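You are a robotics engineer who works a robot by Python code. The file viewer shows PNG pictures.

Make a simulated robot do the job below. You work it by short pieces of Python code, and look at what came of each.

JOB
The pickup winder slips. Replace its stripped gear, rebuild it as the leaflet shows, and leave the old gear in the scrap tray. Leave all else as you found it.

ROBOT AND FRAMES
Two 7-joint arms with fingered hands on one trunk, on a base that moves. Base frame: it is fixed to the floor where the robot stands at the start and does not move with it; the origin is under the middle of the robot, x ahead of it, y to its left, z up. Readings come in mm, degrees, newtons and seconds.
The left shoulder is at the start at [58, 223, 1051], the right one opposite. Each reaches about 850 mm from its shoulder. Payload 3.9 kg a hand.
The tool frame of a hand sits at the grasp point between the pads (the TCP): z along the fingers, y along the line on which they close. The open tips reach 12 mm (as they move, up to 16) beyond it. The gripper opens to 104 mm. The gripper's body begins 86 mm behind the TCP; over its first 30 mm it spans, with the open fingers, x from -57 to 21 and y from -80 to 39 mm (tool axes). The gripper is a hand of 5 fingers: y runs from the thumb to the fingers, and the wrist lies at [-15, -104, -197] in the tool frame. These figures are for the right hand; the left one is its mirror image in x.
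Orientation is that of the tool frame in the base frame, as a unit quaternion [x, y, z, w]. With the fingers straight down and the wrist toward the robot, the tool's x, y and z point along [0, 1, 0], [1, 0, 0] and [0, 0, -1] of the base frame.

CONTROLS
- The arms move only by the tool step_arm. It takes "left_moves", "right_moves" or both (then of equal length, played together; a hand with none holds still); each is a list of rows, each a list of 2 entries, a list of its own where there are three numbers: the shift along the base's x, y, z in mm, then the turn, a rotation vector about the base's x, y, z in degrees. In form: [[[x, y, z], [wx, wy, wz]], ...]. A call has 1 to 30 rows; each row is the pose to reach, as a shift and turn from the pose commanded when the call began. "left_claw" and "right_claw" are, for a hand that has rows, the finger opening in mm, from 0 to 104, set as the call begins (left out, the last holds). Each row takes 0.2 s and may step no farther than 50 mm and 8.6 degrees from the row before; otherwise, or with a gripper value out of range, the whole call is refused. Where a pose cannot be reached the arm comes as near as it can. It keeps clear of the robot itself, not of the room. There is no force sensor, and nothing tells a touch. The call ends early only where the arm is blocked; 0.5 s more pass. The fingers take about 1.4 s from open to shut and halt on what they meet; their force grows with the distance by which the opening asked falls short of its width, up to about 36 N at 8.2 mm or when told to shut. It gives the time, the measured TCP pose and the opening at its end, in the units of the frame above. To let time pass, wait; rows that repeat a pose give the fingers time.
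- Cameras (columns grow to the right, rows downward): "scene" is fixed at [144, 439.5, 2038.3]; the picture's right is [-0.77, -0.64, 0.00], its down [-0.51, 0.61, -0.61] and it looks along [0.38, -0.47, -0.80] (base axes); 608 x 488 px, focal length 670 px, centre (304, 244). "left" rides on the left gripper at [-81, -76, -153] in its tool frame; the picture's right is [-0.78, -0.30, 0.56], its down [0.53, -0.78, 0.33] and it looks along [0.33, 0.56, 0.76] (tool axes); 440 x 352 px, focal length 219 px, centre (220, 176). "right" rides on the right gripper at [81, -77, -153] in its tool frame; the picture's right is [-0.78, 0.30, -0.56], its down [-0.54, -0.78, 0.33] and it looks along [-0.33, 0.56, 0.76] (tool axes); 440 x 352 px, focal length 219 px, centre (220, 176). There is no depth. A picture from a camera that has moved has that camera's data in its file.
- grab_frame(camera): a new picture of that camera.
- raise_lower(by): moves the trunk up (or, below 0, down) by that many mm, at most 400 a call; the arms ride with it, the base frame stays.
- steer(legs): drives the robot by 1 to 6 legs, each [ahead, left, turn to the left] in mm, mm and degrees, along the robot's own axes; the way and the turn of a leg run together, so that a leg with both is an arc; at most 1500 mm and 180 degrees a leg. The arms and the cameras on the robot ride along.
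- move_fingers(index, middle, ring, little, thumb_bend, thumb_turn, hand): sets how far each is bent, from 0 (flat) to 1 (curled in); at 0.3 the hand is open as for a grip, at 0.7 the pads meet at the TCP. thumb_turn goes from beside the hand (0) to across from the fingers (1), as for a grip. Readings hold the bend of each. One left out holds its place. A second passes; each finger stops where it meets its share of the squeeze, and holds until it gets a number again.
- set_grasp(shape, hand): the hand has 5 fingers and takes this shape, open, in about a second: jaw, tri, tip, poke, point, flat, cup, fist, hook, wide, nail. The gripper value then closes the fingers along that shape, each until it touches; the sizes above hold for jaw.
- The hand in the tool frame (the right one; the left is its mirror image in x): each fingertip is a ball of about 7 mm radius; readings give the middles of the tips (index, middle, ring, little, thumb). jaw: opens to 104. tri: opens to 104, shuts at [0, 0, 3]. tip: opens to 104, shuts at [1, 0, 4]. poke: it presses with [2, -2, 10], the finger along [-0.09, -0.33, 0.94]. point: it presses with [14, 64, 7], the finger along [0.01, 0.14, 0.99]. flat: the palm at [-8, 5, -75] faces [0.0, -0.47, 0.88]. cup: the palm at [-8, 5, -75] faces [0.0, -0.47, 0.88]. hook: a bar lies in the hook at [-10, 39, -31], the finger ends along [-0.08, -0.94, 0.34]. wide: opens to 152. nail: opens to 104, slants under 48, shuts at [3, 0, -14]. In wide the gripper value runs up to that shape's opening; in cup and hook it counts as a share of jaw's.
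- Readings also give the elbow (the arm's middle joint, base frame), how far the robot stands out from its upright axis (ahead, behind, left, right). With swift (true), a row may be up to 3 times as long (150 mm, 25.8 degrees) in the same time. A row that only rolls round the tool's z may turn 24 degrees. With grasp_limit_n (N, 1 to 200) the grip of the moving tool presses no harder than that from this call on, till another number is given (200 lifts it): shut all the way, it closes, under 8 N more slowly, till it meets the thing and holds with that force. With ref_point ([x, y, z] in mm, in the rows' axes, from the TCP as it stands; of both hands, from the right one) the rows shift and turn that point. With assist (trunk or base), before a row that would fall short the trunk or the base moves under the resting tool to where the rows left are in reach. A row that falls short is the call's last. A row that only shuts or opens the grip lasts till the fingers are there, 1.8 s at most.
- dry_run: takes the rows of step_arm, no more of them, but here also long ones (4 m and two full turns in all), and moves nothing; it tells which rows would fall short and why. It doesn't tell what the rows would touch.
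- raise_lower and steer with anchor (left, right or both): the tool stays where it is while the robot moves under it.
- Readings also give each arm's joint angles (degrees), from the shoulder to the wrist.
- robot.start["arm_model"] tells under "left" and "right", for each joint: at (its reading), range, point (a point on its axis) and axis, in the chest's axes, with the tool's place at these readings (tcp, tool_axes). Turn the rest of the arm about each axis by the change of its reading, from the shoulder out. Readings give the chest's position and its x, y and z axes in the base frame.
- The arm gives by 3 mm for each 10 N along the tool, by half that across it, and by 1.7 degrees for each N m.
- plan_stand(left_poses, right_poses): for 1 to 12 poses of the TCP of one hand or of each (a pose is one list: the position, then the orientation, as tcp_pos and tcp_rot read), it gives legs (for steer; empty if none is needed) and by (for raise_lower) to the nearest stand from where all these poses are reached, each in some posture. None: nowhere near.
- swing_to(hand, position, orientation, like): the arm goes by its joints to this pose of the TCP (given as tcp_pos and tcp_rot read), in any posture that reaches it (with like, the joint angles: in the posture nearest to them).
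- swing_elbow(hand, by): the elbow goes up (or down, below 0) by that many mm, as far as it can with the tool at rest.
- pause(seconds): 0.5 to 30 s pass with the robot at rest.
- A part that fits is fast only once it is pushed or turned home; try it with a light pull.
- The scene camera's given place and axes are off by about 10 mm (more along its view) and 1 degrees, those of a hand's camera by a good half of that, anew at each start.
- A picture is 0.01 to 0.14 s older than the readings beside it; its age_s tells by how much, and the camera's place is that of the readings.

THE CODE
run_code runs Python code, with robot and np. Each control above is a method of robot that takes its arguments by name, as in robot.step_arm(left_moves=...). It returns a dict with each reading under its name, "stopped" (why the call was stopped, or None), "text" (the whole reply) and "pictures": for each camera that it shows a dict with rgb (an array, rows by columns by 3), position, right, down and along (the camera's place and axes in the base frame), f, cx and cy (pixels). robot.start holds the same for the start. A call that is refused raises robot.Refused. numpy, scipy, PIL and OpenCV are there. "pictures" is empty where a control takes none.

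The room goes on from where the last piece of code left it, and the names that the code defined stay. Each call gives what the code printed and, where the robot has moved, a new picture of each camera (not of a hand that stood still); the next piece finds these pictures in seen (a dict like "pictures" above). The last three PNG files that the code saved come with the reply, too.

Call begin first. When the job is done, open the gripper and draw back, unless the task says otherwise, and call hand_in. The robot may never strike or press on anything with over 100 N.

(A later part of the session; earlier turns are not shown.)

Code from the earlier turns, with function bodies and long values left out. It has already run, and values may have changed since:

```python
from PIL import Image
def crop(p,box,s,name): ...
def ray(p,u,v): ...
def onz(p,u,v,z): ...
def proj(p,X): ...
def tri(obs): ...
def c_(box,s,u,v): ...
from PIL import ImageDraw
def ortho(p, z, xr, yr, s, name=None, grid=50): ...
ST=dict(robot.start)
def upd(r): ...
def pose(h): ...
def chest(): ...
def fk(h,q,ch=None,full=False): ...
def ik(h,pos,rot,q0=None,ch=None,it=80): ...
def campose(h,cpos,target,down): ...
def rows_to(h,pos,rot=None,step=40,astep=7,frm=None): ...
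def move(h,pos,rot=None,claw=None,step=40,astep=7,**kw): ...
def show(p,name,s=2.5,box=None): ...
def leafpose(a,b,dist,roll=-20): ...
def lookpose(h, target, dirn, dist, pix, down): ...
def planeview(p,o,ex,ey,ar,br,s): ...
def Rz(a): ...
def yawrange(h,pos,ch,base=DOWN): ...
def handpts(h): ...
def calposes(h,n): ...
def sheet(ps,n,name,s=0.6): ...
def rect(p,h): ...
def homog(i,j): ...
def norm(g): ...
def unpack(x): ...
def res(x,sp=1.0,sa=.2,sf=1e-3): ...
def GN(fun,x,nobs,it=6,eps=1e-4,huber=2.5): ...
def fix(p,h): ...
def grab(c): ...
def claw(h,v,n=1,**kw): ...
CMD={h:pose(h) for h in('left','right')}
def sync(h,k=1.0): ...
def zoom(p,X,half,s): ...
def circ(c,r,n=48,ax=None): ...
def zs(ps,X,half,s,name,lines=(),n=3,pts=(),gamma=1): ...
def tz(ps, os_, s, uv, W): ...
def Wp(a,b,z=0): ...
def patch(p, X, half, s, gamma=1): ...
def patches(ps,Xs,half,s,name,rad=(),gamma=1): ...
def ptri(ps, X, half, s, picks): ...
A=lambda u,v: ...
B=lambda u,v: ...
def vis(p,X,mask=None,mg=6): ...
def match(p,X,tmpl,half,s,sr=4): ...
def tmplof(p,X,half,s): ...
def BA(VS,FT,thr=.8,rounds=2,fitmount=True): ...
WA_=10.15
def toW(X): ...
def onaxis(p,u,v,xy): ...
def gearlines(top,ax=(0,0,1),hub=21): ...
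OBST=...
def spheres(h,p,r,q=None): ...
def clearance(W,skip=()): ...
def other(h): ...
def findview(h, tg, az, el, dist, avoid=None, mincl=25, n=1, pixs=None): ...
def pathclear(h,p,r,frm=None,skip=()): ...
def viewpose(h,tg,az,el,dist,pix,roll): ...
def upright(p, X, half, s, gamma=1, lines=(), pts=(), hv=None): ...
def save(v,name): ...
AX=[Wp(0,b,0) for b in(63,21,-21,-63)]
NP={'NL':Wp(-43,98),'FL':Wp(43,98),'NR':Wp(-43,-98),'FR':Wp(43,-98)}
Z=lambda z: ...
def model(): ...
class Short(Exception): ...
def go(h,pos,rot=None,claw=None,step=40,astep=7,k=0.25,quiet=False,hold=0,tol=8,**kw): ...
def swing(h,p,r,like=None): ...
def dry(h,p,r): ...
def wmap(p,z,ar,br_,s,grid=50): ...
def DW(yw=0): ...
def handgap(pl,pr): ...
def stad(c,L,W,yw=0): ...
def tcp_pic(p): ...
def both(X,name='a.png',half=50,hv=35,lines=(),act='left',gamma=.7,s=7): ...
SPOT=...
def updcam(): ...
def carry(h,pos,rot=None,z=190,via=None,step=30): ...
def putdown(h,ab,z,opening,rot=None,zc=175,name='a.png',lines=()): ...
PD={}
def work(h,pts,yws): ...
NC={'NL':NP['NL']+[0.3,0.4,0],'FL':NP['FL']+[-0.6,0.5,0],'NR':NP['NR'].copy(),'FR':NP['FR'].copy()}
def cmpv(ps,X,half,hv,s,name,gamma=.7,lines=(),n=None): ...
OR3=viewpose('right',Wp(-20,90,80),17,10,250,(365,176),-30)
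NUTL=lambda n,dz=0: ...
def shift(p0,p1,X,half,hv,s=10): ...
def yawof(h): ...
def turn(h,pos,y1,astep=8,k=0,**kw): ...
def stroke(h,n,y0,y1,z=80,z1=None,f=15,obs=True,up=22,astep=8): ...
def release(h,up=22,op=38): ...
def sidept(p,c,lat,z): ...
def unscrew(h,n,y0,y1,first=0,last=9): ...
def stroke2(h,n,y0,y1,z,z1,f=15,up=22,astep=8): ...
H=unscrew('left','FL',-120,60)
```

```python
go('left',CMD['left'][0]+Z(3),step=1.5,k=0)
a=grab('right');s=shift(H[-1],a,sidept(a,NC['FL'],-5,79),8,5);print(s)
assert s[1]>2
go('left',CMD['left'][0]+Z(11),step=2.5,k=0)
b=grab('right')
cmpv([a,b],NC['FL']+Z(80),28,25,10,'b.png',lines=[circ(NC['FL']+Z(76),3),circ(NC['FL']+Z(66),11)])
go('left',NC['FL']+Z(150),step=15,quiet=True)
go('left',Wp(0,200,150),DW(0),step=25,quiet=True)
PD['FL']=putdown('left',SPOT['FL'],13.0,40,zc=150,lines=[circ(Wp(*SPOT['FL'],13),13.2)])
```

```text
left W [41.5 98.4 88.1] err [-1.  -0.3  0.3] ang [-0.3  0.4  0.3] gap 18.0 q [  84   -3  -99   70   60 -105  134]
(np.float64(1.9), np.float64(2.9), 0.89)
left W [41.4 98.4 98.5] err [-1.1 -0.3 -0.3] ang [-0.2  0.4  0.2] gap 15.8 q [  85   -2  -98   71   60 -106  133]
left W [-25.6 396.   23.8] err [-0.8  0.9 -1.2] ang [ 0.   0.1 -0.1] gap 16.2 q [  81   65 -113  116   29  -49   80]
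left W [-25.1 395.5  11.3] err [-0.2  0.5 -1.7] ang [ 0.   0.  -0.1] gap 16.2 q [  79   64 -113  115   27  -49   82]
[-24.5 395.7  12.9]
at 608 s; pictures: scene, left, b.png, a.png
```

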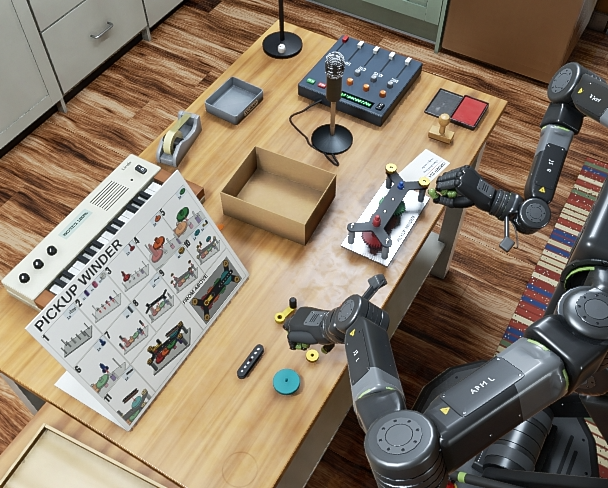

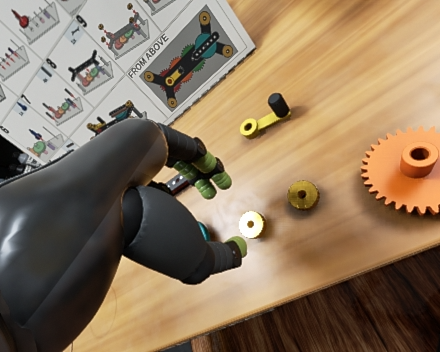

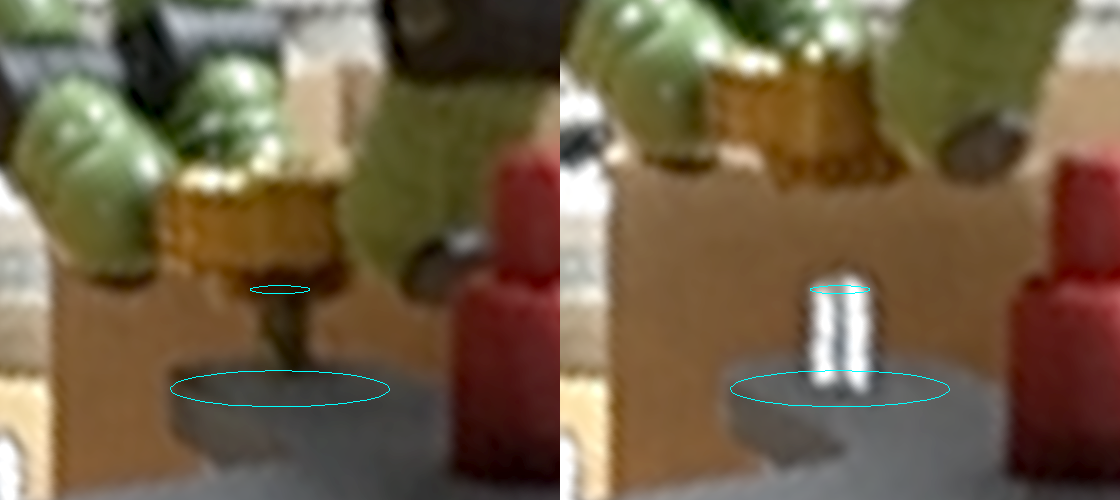

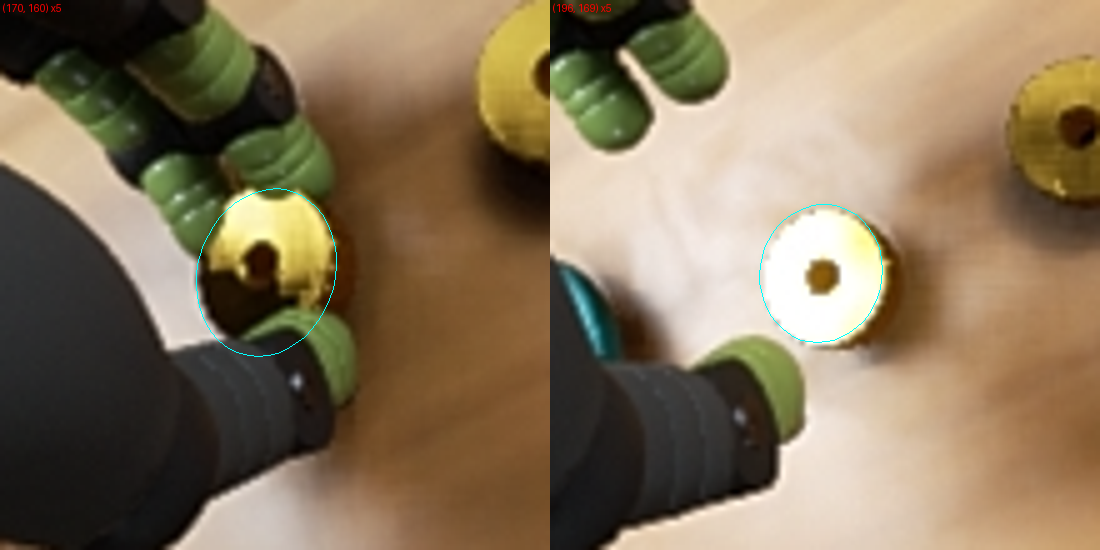

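```python
OBST['crank']=([-8,55,0],[8,71,95])
def right_to_work():
    go('right',CMD['right'][0]+Z(45),quiet=True)
    pm=Wp(40,-170,205);print(pathclear('right',pm,CMD['right'][1]))
    assert dry('right',pm,CMD['right'][1]);go('right',pm,quiet=True)
    pm=Wp(20,-150,200);print(pathclear('right',pm,DW(0)))
    assert dry('right',pm,DW(0));go('right',pm,DW(0))
    upd(robot.set_grasp(shape='tri',hand='right'))
go('left',Wp(-20,330,200),quiet=True)
right_to_work()
upd(robot.set_grasp(shape='fist',hand='left'))
OL3=viewpose('left',Wp(-10,-85,80),-22,10,270,(365,176),30)
print(toW(OL3[0]),clearance(spheres('left',*OL3)),[round(handgap(OL3,(NC['NR']+Z(80),DW(y)))) for y in(120,60,0,-60)],ik('left',*OL3))
go('left',Wp(0,200,220),quiet=True)
pm=Wp(0,150,210);assert dry('left',pm,OL3[1]);print(pathclear('left',pm,OL3[1]));go('left',pm,OL3[1])
print(dry('left',OL3[0]+Z(40),OL3[1]),dry('left',*OL3))
```

```text
(np.float64(55.87809794023741), 'winder')
(np.float64(96.89165163444805), 'winder')
right W [  19.6 -149.4  199. ] err [-0.5  0.5 -1. ] ang [-0.3  0.2  0.2] gap 95.9 q [ 114   59 -118  116   63  -58   65]
[-72.6  55.4 121.9] (np.float64(29.348872125967446), 'winder') [94, 99, 51, 51] (array([ 19. ,  17.7, -76.9, 112.4, -75. , -66.9,  85.6]), np.float64(3.26540580689313e-13), np.float64(2.0643782292211474e-14), np.float64(31.637737541873975))
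(np.float64(95.87555847250428), 'winder')
left W [ -0.3 150.3 210.7] err [-0.4  0.2  0.7] ang [-0.3  0.   0.1] gap 0.0 q [  83   30 -122  127  -37  -97  114]
True True
at 623 s; pictures: scene, right, left
```

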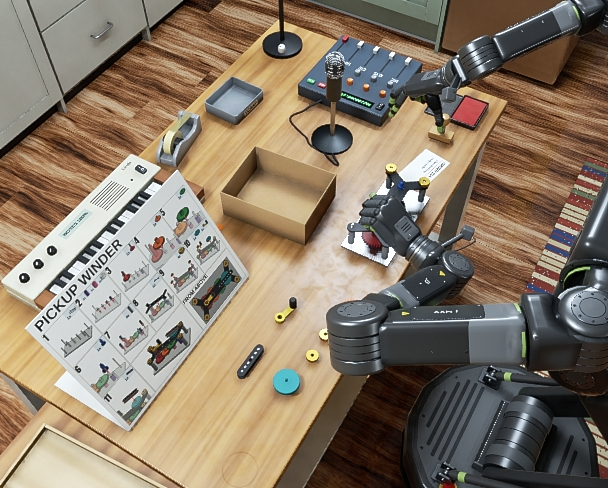

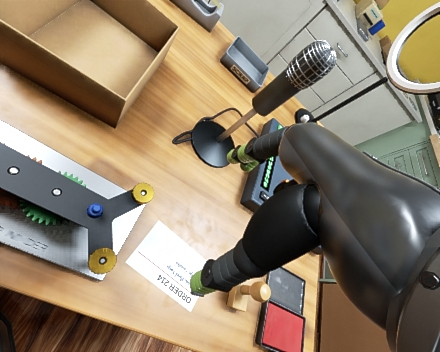

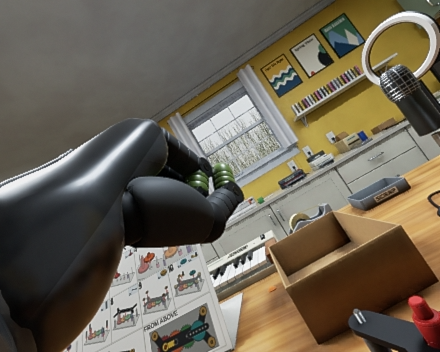

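```python
go('left',OL3[0]+Z(40),OL3[1],step=25,quiet=True);go('left',*OL3,step=15)
go('right',NP['NR']+Z(150),claw=38,quiet=True);go('right',NP['NR']+Z(112),step=20)
HV=[]
for yw in(120,75,30,-15,-60):
    assert dry('right',NP['NR']+Z(112),DW(yw))
    go('right',NP['NR']+Z(112),DW(yw),astep=8,k=0.15);HV.append(grab('right'))
patches(HV,[NP['NR']+Z(79),AX[3]+Z(84),NP['FR']+Z(79)],20,7,'a.png',[13.2,3.3])
o3=grab('left')
cmpv([o3],Wp(0,-85,75),50,30,11,'b.png',lines=NUTL('NR')+NUTL('FR'))
```

```text
left W [-72.1  53.6 121.7] err [ 0.8 -1.7 -0.2] ang [-0.1  0.  -0.3] gap 0.0 q [  51   16 -110  113  -57  -97   99]
right W [-43.8 -98.7 111.6] err [-0.6 -0.9 -0.4] ang [-0.1  0.1 -0. ] gap 38.2 q [ 104   55 -122  128   41  -62   89]
right W [-43.2 -98.4 111.1] err [-0.1 -0.5 -0.9] ang [ 0.2  0.2 -0.2] gap 37.7 q [  93   48 -108   87  131  -72  -94]
right W [-41.6 -97.6 112.1] err [1.4 0.6 0.1] ang [ 0.2  0.1 -0.1] gap 37.7 q [  98   60 -114  105  116  -42  -47]
right W [-42.8 -97.7 113.3] err [0.2 0.3 1.3] ang [-0.1  0.2 -0.1] gap 37.7 q [ 102   63 -119  123   57  -41   45]
right W [-42.4 -97.7 113. ] err [0.6 0.4 1. ] ang [ 0.3 -0.2 -0.3] gap 37.7 q [  94   52 -110  128   41  -78  101]
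right W [-43.1 -97.4 113.2] err [-0.2  0.5  1.2] ang [-0.2  0.3 -0.2] gap 37.7 q [  90   38 -104  117   58 -106  139]
at 641 s; pictures: scene, right, left, a.png, b.png
```

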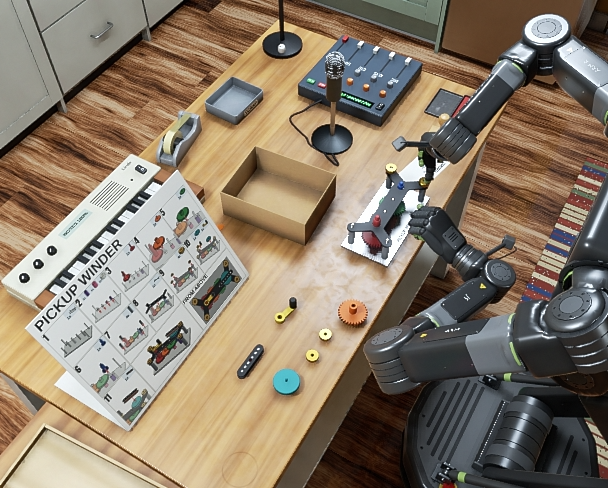

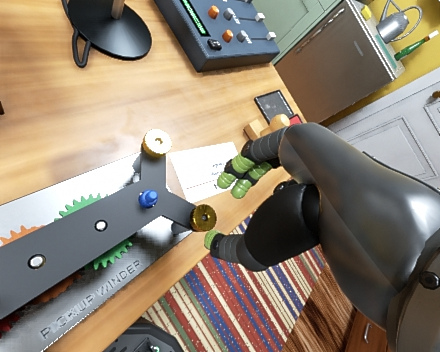

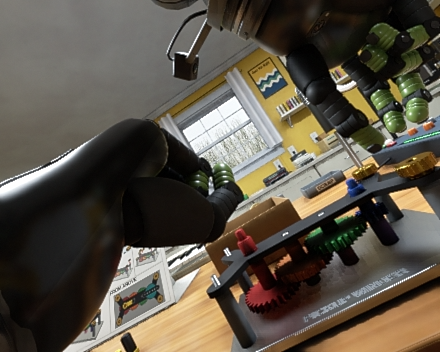

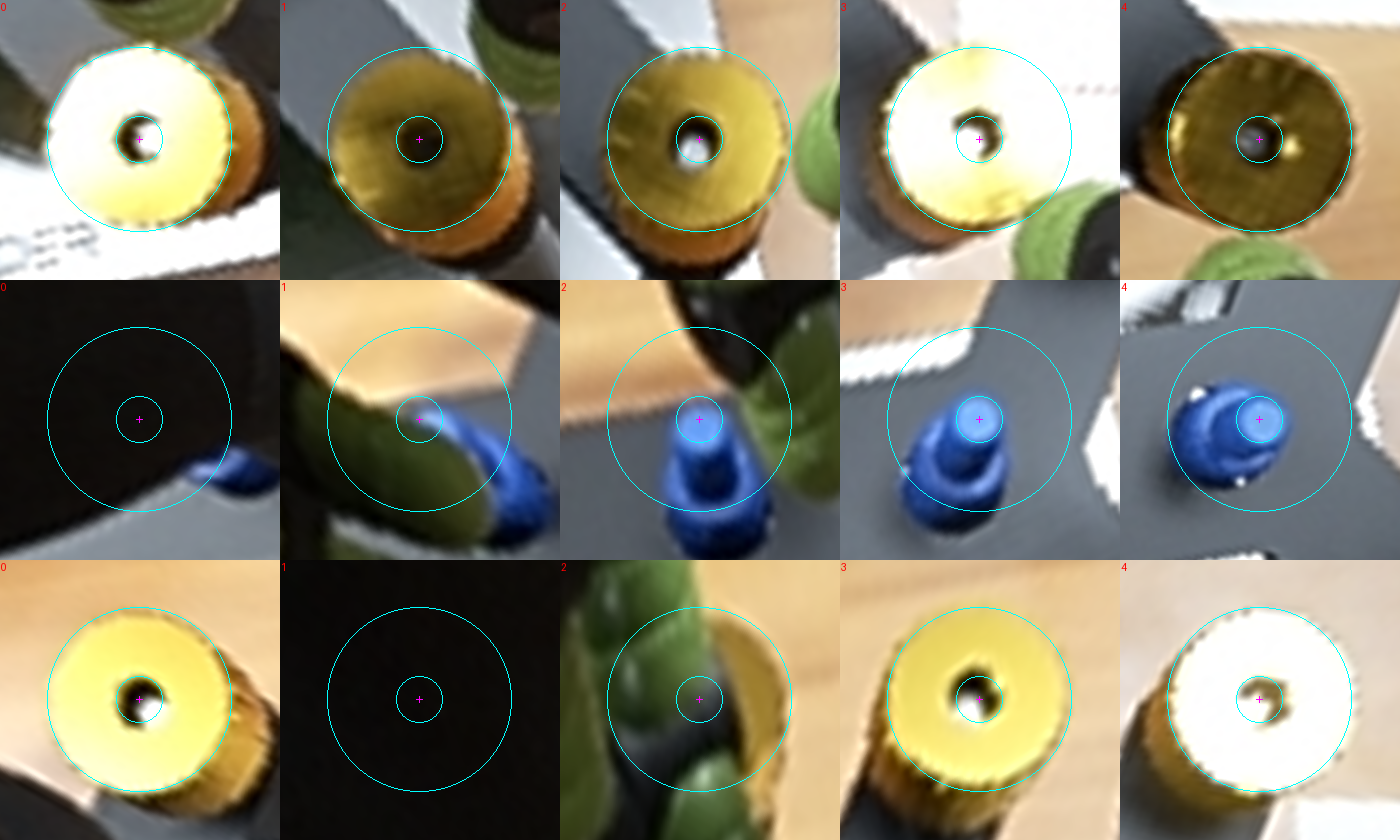

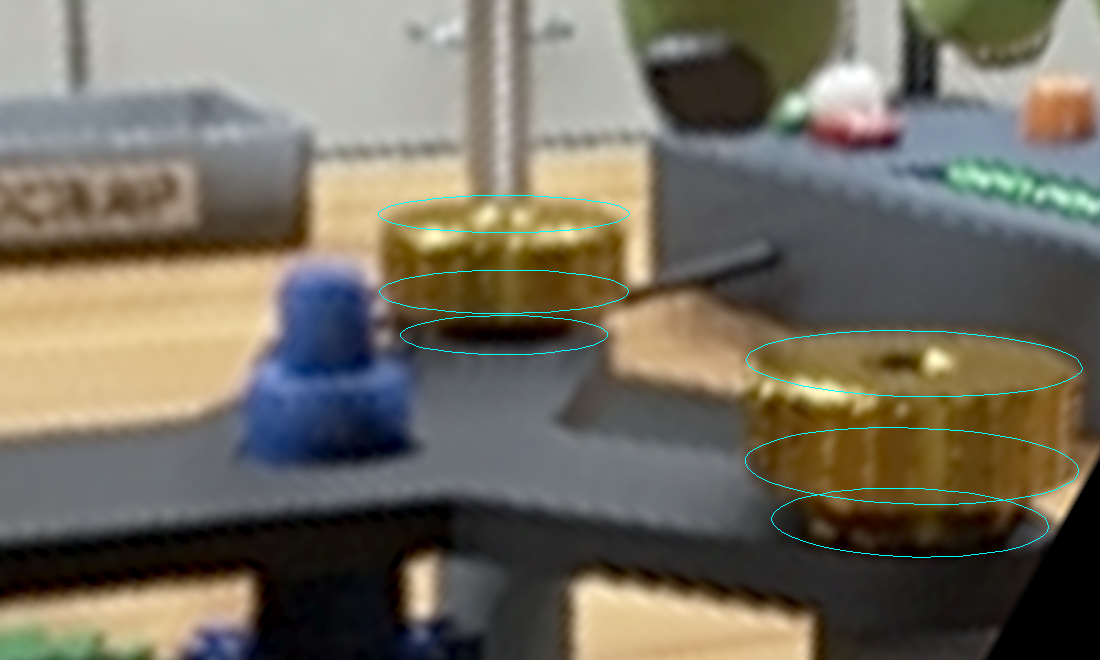

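```python
H=unscrew('right','NR',-60,120)
cmpv(H,NC['NR']+Z(76),18,18,8,'a.png',n=5)
```

```text
1 17.6 [ 0.6 -1.2 -0.6] [  88.   47. -106.   85.  129.  -70.  -96.]
2 11.7 [ 1.1  0.9 -0.3] [  87.   47. -105.   85.  128.  -71.  -95.]
3 17.7 [-0.3  0.5  0.5] [  87.   48. -105.   85.  128.  -71.  -96.]
4 16.9 [-0.3  0.8  0.2] [  88.   47. -106.   85.  128.  -71.  -96.]
5 17.4 [0.4 1.  0.7] [  88.   48. -106.   86.  129.  -71.  -95.]
6 14.1 [-0.2  0.   0.9] [  88.   47. -106.   86.  128.  -71.  -96.]
7 15.9 [0.3 0.7 0.3] [  88.   48. -105.   86.  128.  -71.  -95.]
8 18.3 [ 1.  -0.5  0.3] [  89.   48. -106.   86.  128.  -71.  -95.]
9 19.4 [ 1.7  0.4 -0.1] [  88.   48. -104.   86.  128.  -71.  -94.]
at 766 s; pictures: scene, right, a.png
```

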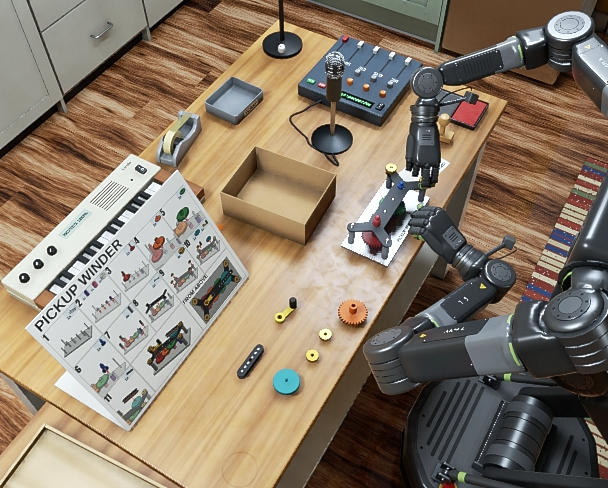

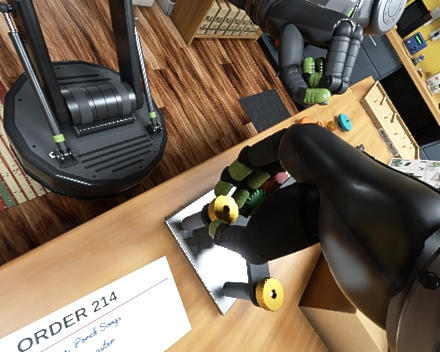

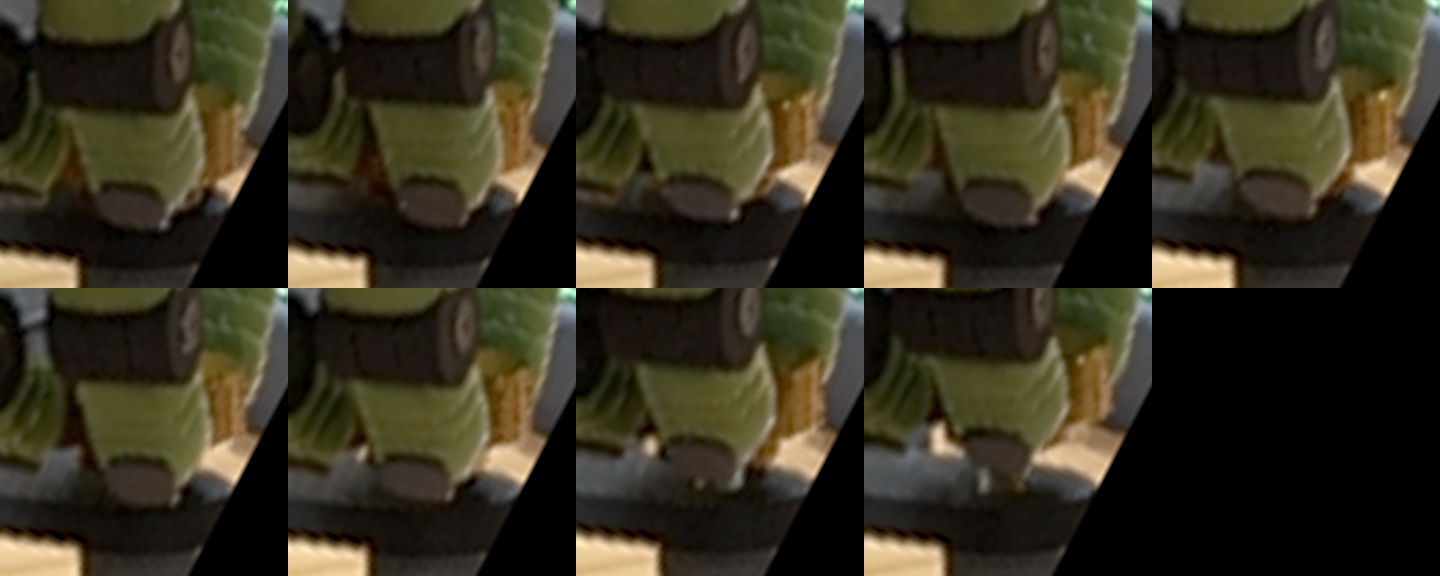

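```python
go('right',CMD['right'][0]+Z(3),step=1.5,k=0)
a=grab('left');s=shift(H[-1],a,sidept(a,NC['NR'],9,80),4,6);print(s)
assert s[1]>2
go('right',CMD['right'][0]+Z(11),step=2.5,k=0)
b=grab('left')
cmpv([a,b],NC['NR']+Z(80),28,25,10,'b.png',lines=[circ(NC['NR']+Z(76),3),circ(NC['NR']+Z(66),11)])
```

```text
right W [-42.5 -96.8  88.2] err [0.3 1.2 0.4] ang [0.2 0.1 0.1] gap 19.1 q [  88   48 -105   86  128  -71  -95]
(np.float64(-0.2), np.float64(2.3), 0.64)
right W [-42.2 -98.2  99.3] err [ 0.9 -0.1  0.5] ang [ 0.3 -0.  -0. ] gap 19.1 q [  89   48 -104   87  128  -72  -94]
at 768 s; pictures: scene, right, b.png
```

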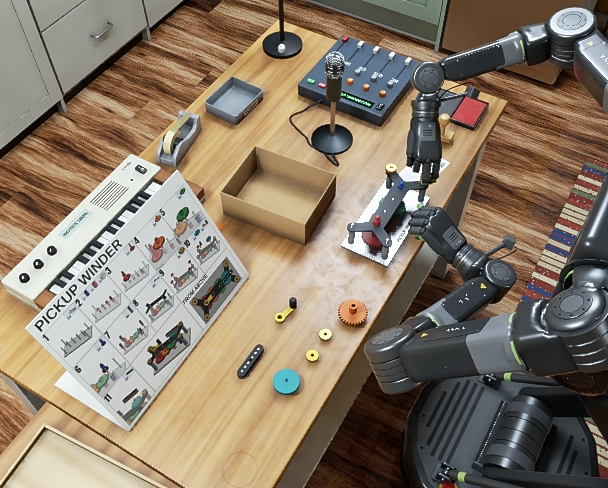

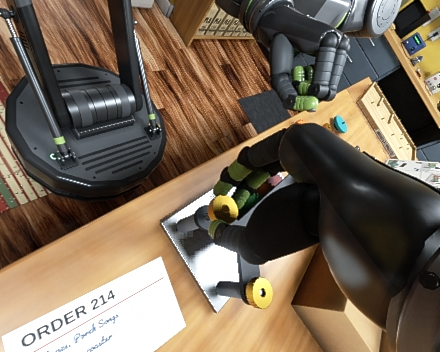

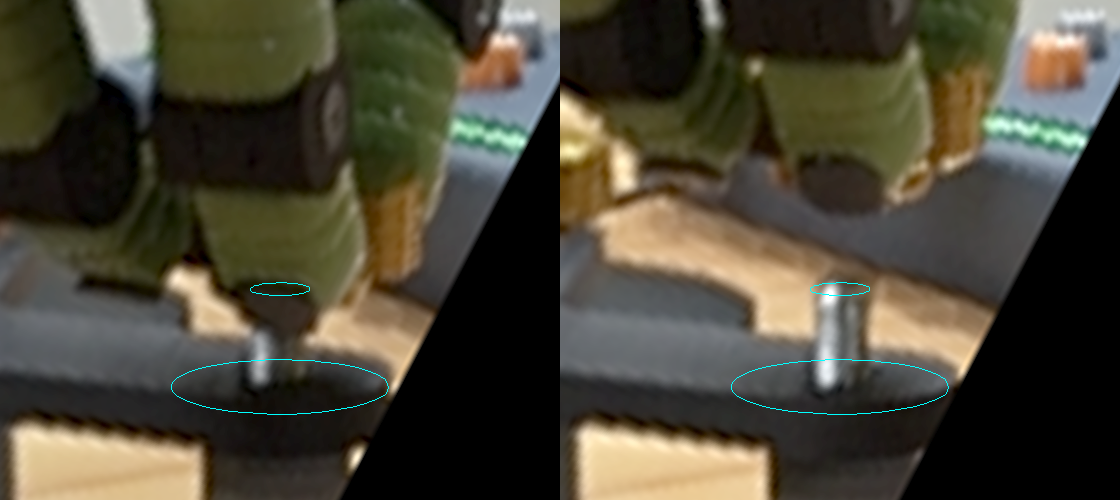

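```python
go('right',NC['NR']+Z(130),step=15,quiet=True)
go('right',Wp(-10,-140,130),DW(0),quiet=True)
PD['NR']=putdown('right',SPOT['NR'],13.0,40,zc=130,lines=[circ(Wp(*SPOT['NR'],13),13.2)])
carry('right',NC['FR']+Z(104),z=130)
claw('right',38,1)
for yw in(-75,15,105):
    assert dry('right',NC['FR']+Z(104),DW(yw))
    turn('right',NC['FR']+Z(104),yw,astep=8,k=.2)
print(clearance(spheres('right',*CMD['right'],ST['right_joint angles']),skip=('winder',)))
```

```text
right W [  99.7 -161.5   24. ] err [-0.  -1.5 -1. ] ang [0.1 0.1 0.2] gap 18.9 q [  88   46 -116   88   48  -39   69]
right W [  99.8 -159.7   13.4] err [-0.2  0.3  0.4] ang [0.  0.1 0.1] gap 18.9 q [  86   46 -116   87   47  -38   70]
[ 100.3 -159.5   12.7]
right W [ 43.6 -98.2 101.9] err [ 0.6 -0.1 -2.1] ang [0.  0.1 0.1] gap 39.7 q [  96   48 -114  109   47  -55   78]
(np.float64(54.343978180270454), 'mic')
at 793 s; pictures: scene, right, a.png
```

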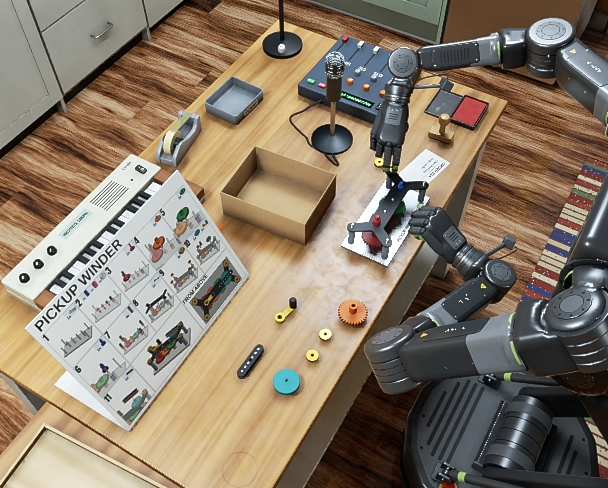

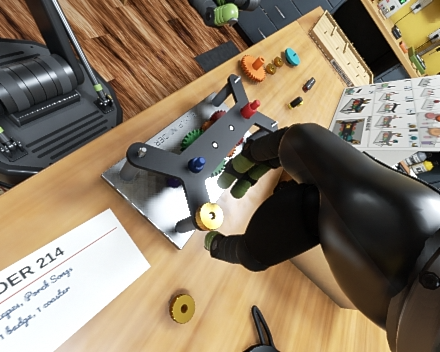

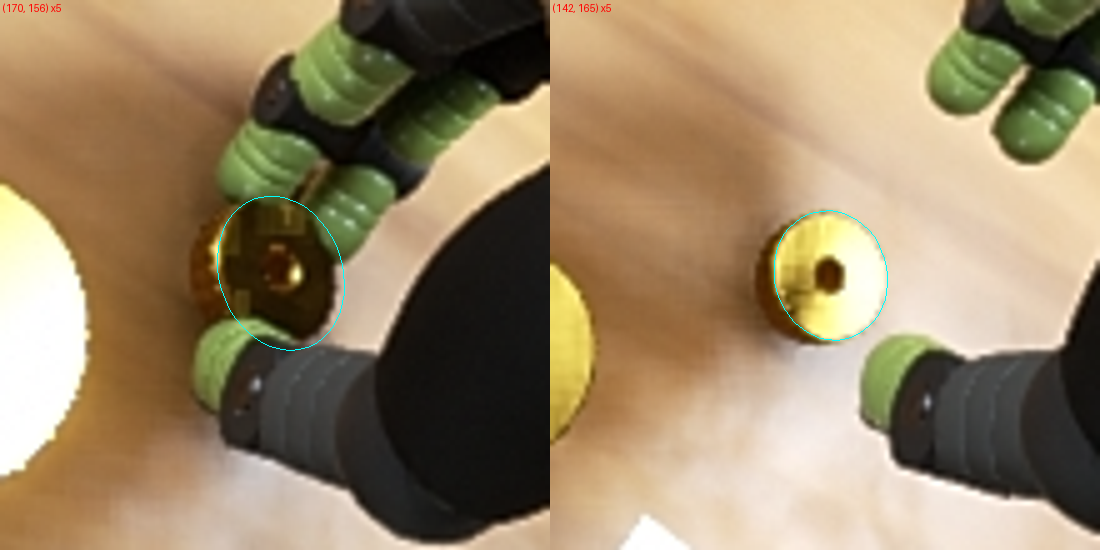

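```python
H=unscrew('right','FR',-75,105)
go('right',CMD['right'][0]+Z(2.5),step=1.5,k=0)
H.append(grab('left'))
cmpv(H,NC['FR']+Z(76),18,18,8,'a.png',n=5)
```

```text
1 17.5 [ 1.4  1.3 -0.7] [ 83.  39. -97.  65. 128. -72. -90.]
2 12.9 [0.4 0.1 0.4] [ 83.  39. -97.  65. 128. -72. -90.]
3 18.2 [0.  0.6 1.2] [ 84.  39. -99.  66. 129. -71. -91.]
4 16.6 [ 1.7  2.3 -1. ] [ 83.  39. -98.  65. 129. -72. -90.]
5 15.5 [0.5 1.5 1.3] [ 84.  39. -99.  65. 129. -71. -91.]
6 17.6 [-1.1  0.1  0. ] [ 84.  39. -99.  65. 129. -71. -91.]
7 17.0 [-0.3  0.9 -0.5] [ 84.  40. -98.  66. 129. -71. -91.]
8 16.1 [-0.8 -1.2 -1.8] [ 84.  40. -99.  66. 129. -71. -90.]
9 15.3 [-0.5  1.  -1.6] [ 84.  39. -99.  66. 129. -72. -91.]
right W [ 42.6 -99.   86.4] err [-0.2 -1.  -0.9] ang [0.2 0.  0.1] gap 15.2 q [ 84  39 -99  66 129 -72 -90]
at 926 s; pictures: scene, right, a.png
```

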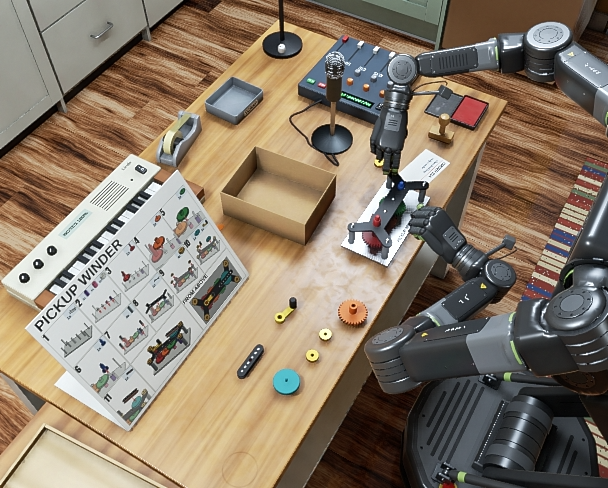

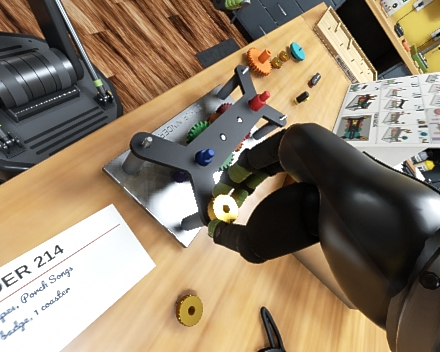

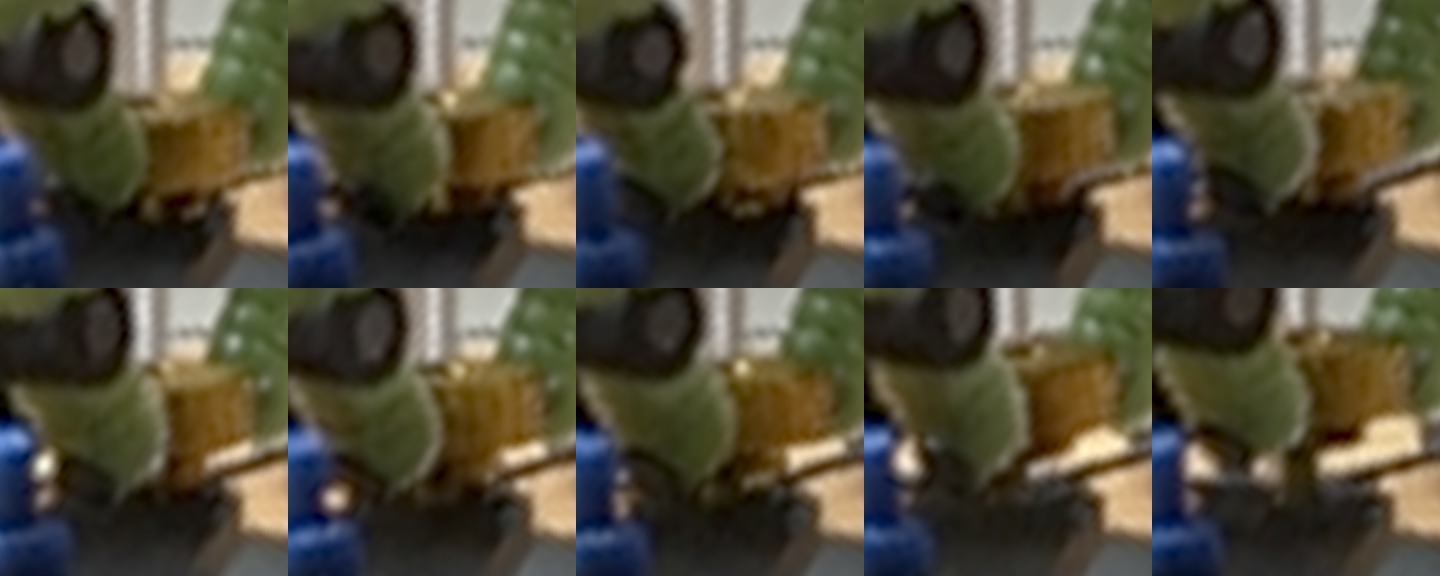

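```python
go('right',CMD['right'][0]+Z(12),step=2.5,k=0,quiet=True)
go('right',NC['FR']+Z(130),step=15,quiet=True)
go('right',Wp(30,-150,130),DW(0),quiet=True)
PD['FR']=putdown('right',SPOT['FR'],13.0,40,zc=130,lines=[circ(Wp(*SPOT['FR'],13),13.2)])
go('right',Wp(80,-200,140),quiet=True)
BV=[]
for a,b,z,yw in[(45,-110,130,0),(60,-70,135,-30),(60,-10,140,-20)]:
    print(round(handgap(CMD['left'],(Wp(a,b,z),DW(yw)))),end=' ')
    go('right',Wp(a,b,z),DW(yw),quiet=True);BV.append(grab('right'))
sheet([wmap(p,66,(-70,70),(-130,130),3,10) for p in BV],2,'b.png',1)
```

```text
right W [ 100.1 -219.3   24.2] err [-0.   0.7 -0.8] ang [ 0.   0.1 -0.2] gap 15.4 q [  87   51 -117   84   54  -32   60]
right W [ 101.  -220.1   12. ] err [ 1.  0. -1.] ang [ 0.1 -0.  -0.1] gap 15.4 q [  85   51 -117   82   52  -32   60]
[  99.8 -219.7   13.8]
117 120 93
at 944 s; pictures: scene, right, a.png, b.png
```

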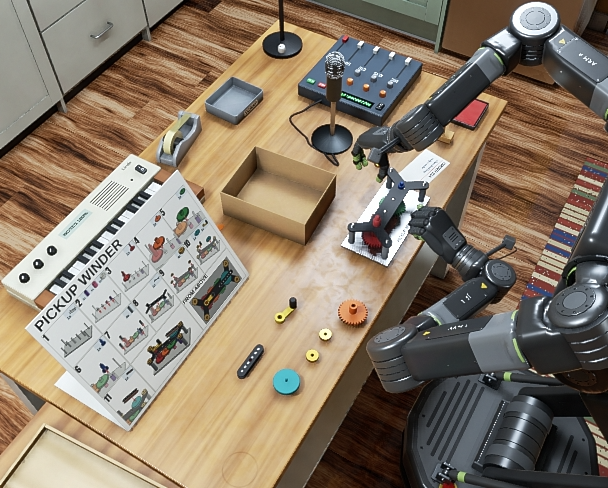

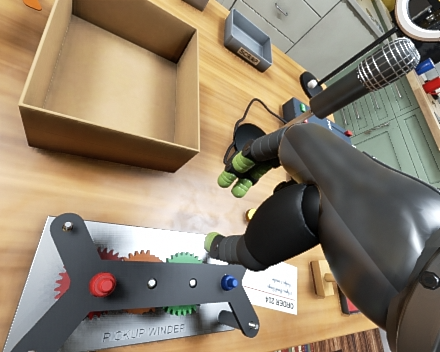

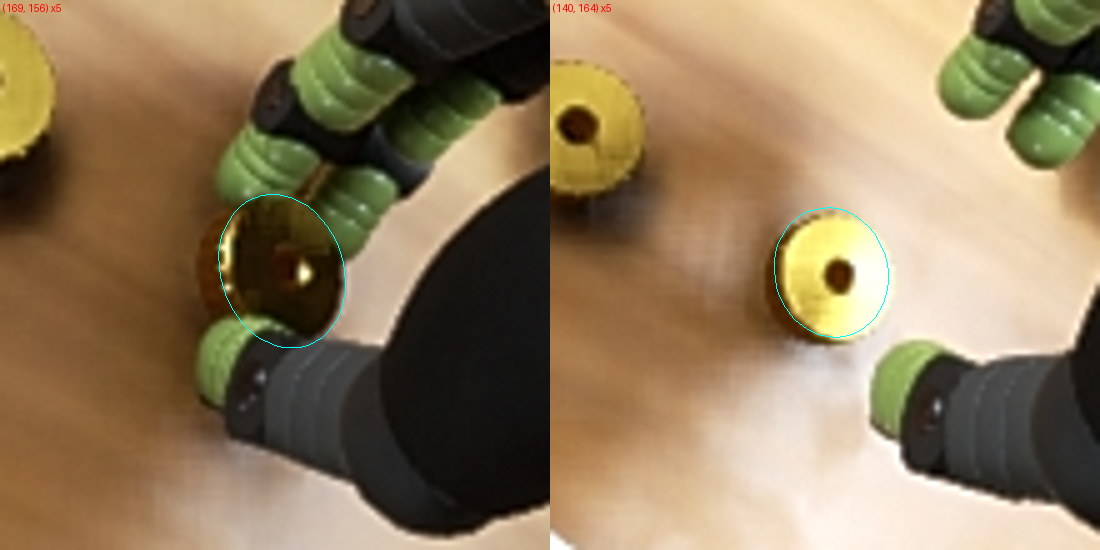

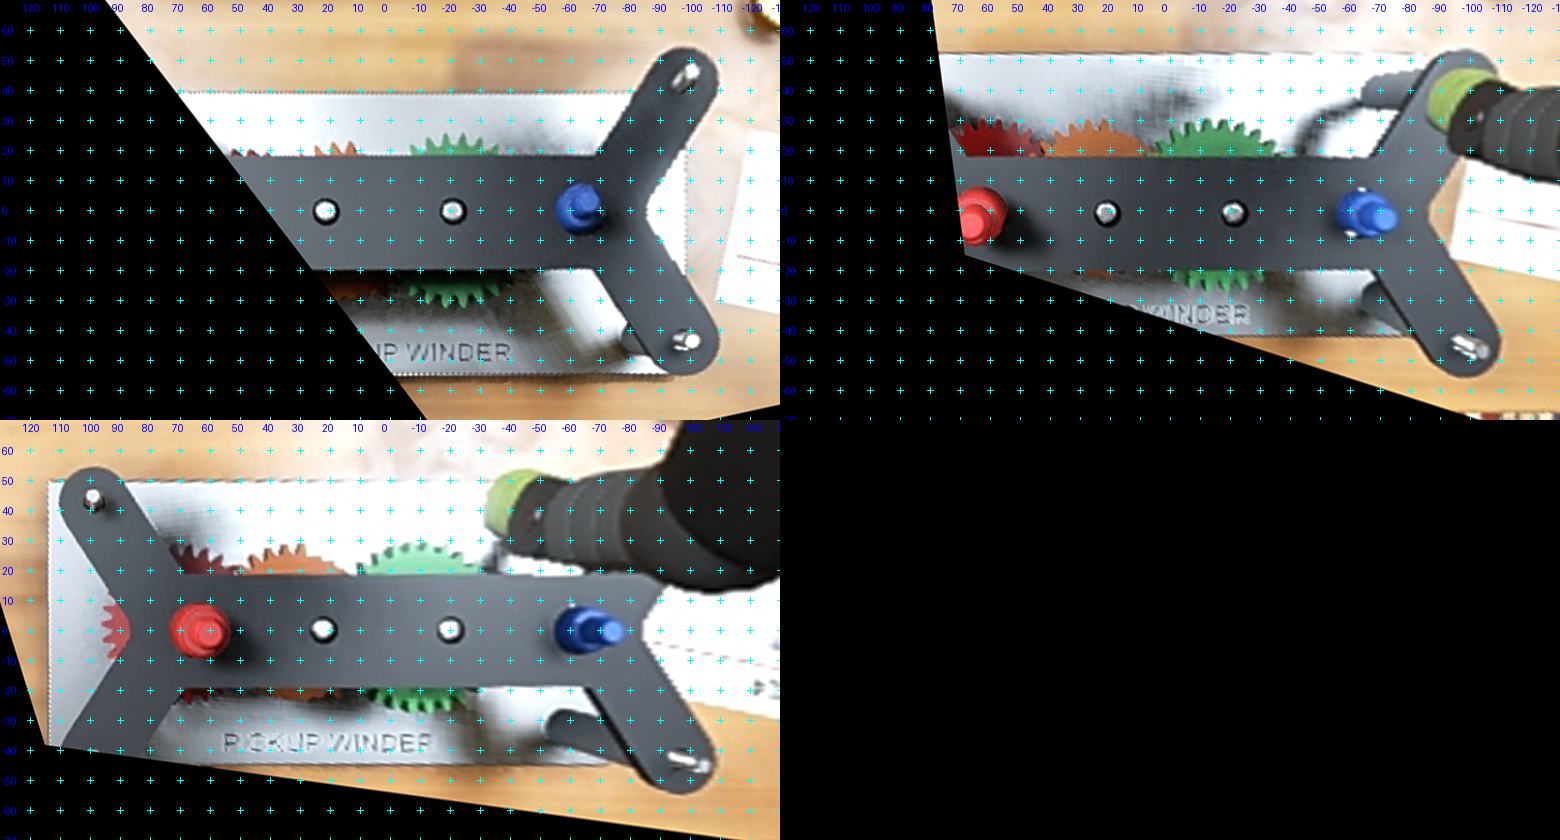

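```python
def left_to_work():
    go('left',CMD['left'][0]+Z(45),step=25,quiet=True)
    pm=Wp(0,150,210);assert dry('left',pm,CMD['left'][1]);go('left',pm,quiet=True)
    pm=Wp(0,200,220);assert dry('left',pm,DW(0));go('left',pm,DW(0))
    upd(robot.set_grasp(shape='tri',hand='left'))
def right_to_obs(V):
    upd(robot.set_grasp(shape='fist',hand='right'))
    go('right',Wp(20,-150,200),DW(0),quiet=True)
    pm=Wp(60,-185,200);assert dry('right',pm,V[1]);print(pathclear('right',pm,V[1]));go('right',pm,V[1],quiet=True)
    assert dry('right',V[0]+Z(35),V[1]);print(pathclear('right',V[0]+Z(35),V[1]));go('right',V[0]+Z(35),V[1],step=30,quiet=True)
    go('right',*V,step=15)
go('right',Wp(20,-150,200),DW(0),quiet=True)
left_to_work()
OR4=(OR3[0]+Rz(WA_).apply([-25,-25,-10]),OR3[1])
print(toW(OR4[0]),ik('right',*OR4),handgap((Wp(0,0,66),DW()),OR4))
OBST['bridge']=([-55,-110,60],[55,110,130]);print(clearance(spheres('right',*OR4)));del OBST['bridge']
right_to_obs(OR4)
go('left',Wp(0,0,150),claw=54,quiet=True);go('left',Wp(0,0,100),step=20)
def bridge(c=None,R=None,z=66):
    # outline of the bridge top in winder coords, c = centre of the top face
    q=[(19,70),(19,-70)]
    pts=[]
    for sa,sb in[(1,-1),(-1,-1),(-1,1),(1,1)]:
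        u=np.array([sa*43,sb*35.]);u/=np.linalg.norm(u);th=np.arctan2(u[1],u[0])
        arc=[(sa*43+11*np.cos(th+t),sb*98+11*np.sin(th+t)) for t in np.linspace(np.pi/2,-np.pi/2,9)]
        if sa*sb<0: pts+=[(sa*19,sb*64.5)]+arc+[(sa*4,sb*84.5)]
        else: pts+=[(sa*4,sb*84.5)]+arc+[(sa*19,sb*64.5)]
    pts=np.array(pts+pts[:1]);L=[np.c_[pts,0*pts[:,0]]]
    L+=[circ([0,b,0],r) for b,r in[(63,8.5),(21,4.3),(-21,4.3),(-63,7.5)]]+[circ([a,b,0],3.3) for a in(-43,43) for b in(-98,98)]
    c=Wp(0,0,z) if c is None else c;R=Rz(WA_) if R is None else R
    return [c+R.apply(l) for l in L]
def full(p,name,lines=(),s=3,box=(0,0,440,352),gamma=1):
    im=Image.fromarray((255*(p['rgb']/255.)**gamma).astype(np.uint8)).crop(box);im=im.resize((int(im.width*s),int(im.height*s)),Image.BICUBIC);d=ImageDraw.Draw(im)
    for Ln in lines: d.line([tuple(q) for q in (proj(p,Ln)-box[:2])*s],fill='cyan')
    im.save(name)
B0=(grab('left'),grab('right'))
full(B0[0],'a.png',bridge(),4,(120,100,440,352));save(upright(B0[1],Wp(0,0,60),125,6,gamma=.6,hv=65),'b.png')
```

```text
left W [ -0.3 200.5 219.4] err [-0.4  0.4 -0.6] ang [ 0.  -0.2  0.1] gap 0.0 q [ 83  36 -78 118  51 -93  78]
[-99.  -62.8 107.2] (array([ 12.7,  57.5, -75.1, 125.2, -82.2, -69.2, 114.5]), np.float64(2.5421149729252077e-13), np.float64(3.4272031964287183e-14), np.float64(18.812506707199077)) 45.662133879422
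(np.float64(37.671371656347866), 'bridge')
(np.float64(97.8049597694494), 'stamp')
(np.float64(48.13013414796917), 'winder')
right W [-100.8  -62.9  107.2] err [-1.8 -0.4 -0. ] ang [-0.2 -0.1  0. ] gap 0.0 q [  47   55 -116  125  -74  -89  118]
left W [  0.6  -0.3 100.2] err [ 0.6 -0.2  0.2] ang [ 0.1 -0.1  0. ] gap 53.8 q [ 74   1 -90  89  36 -89  90]
at 962 s; pictures: scene, right, left, a.png, b.png
```

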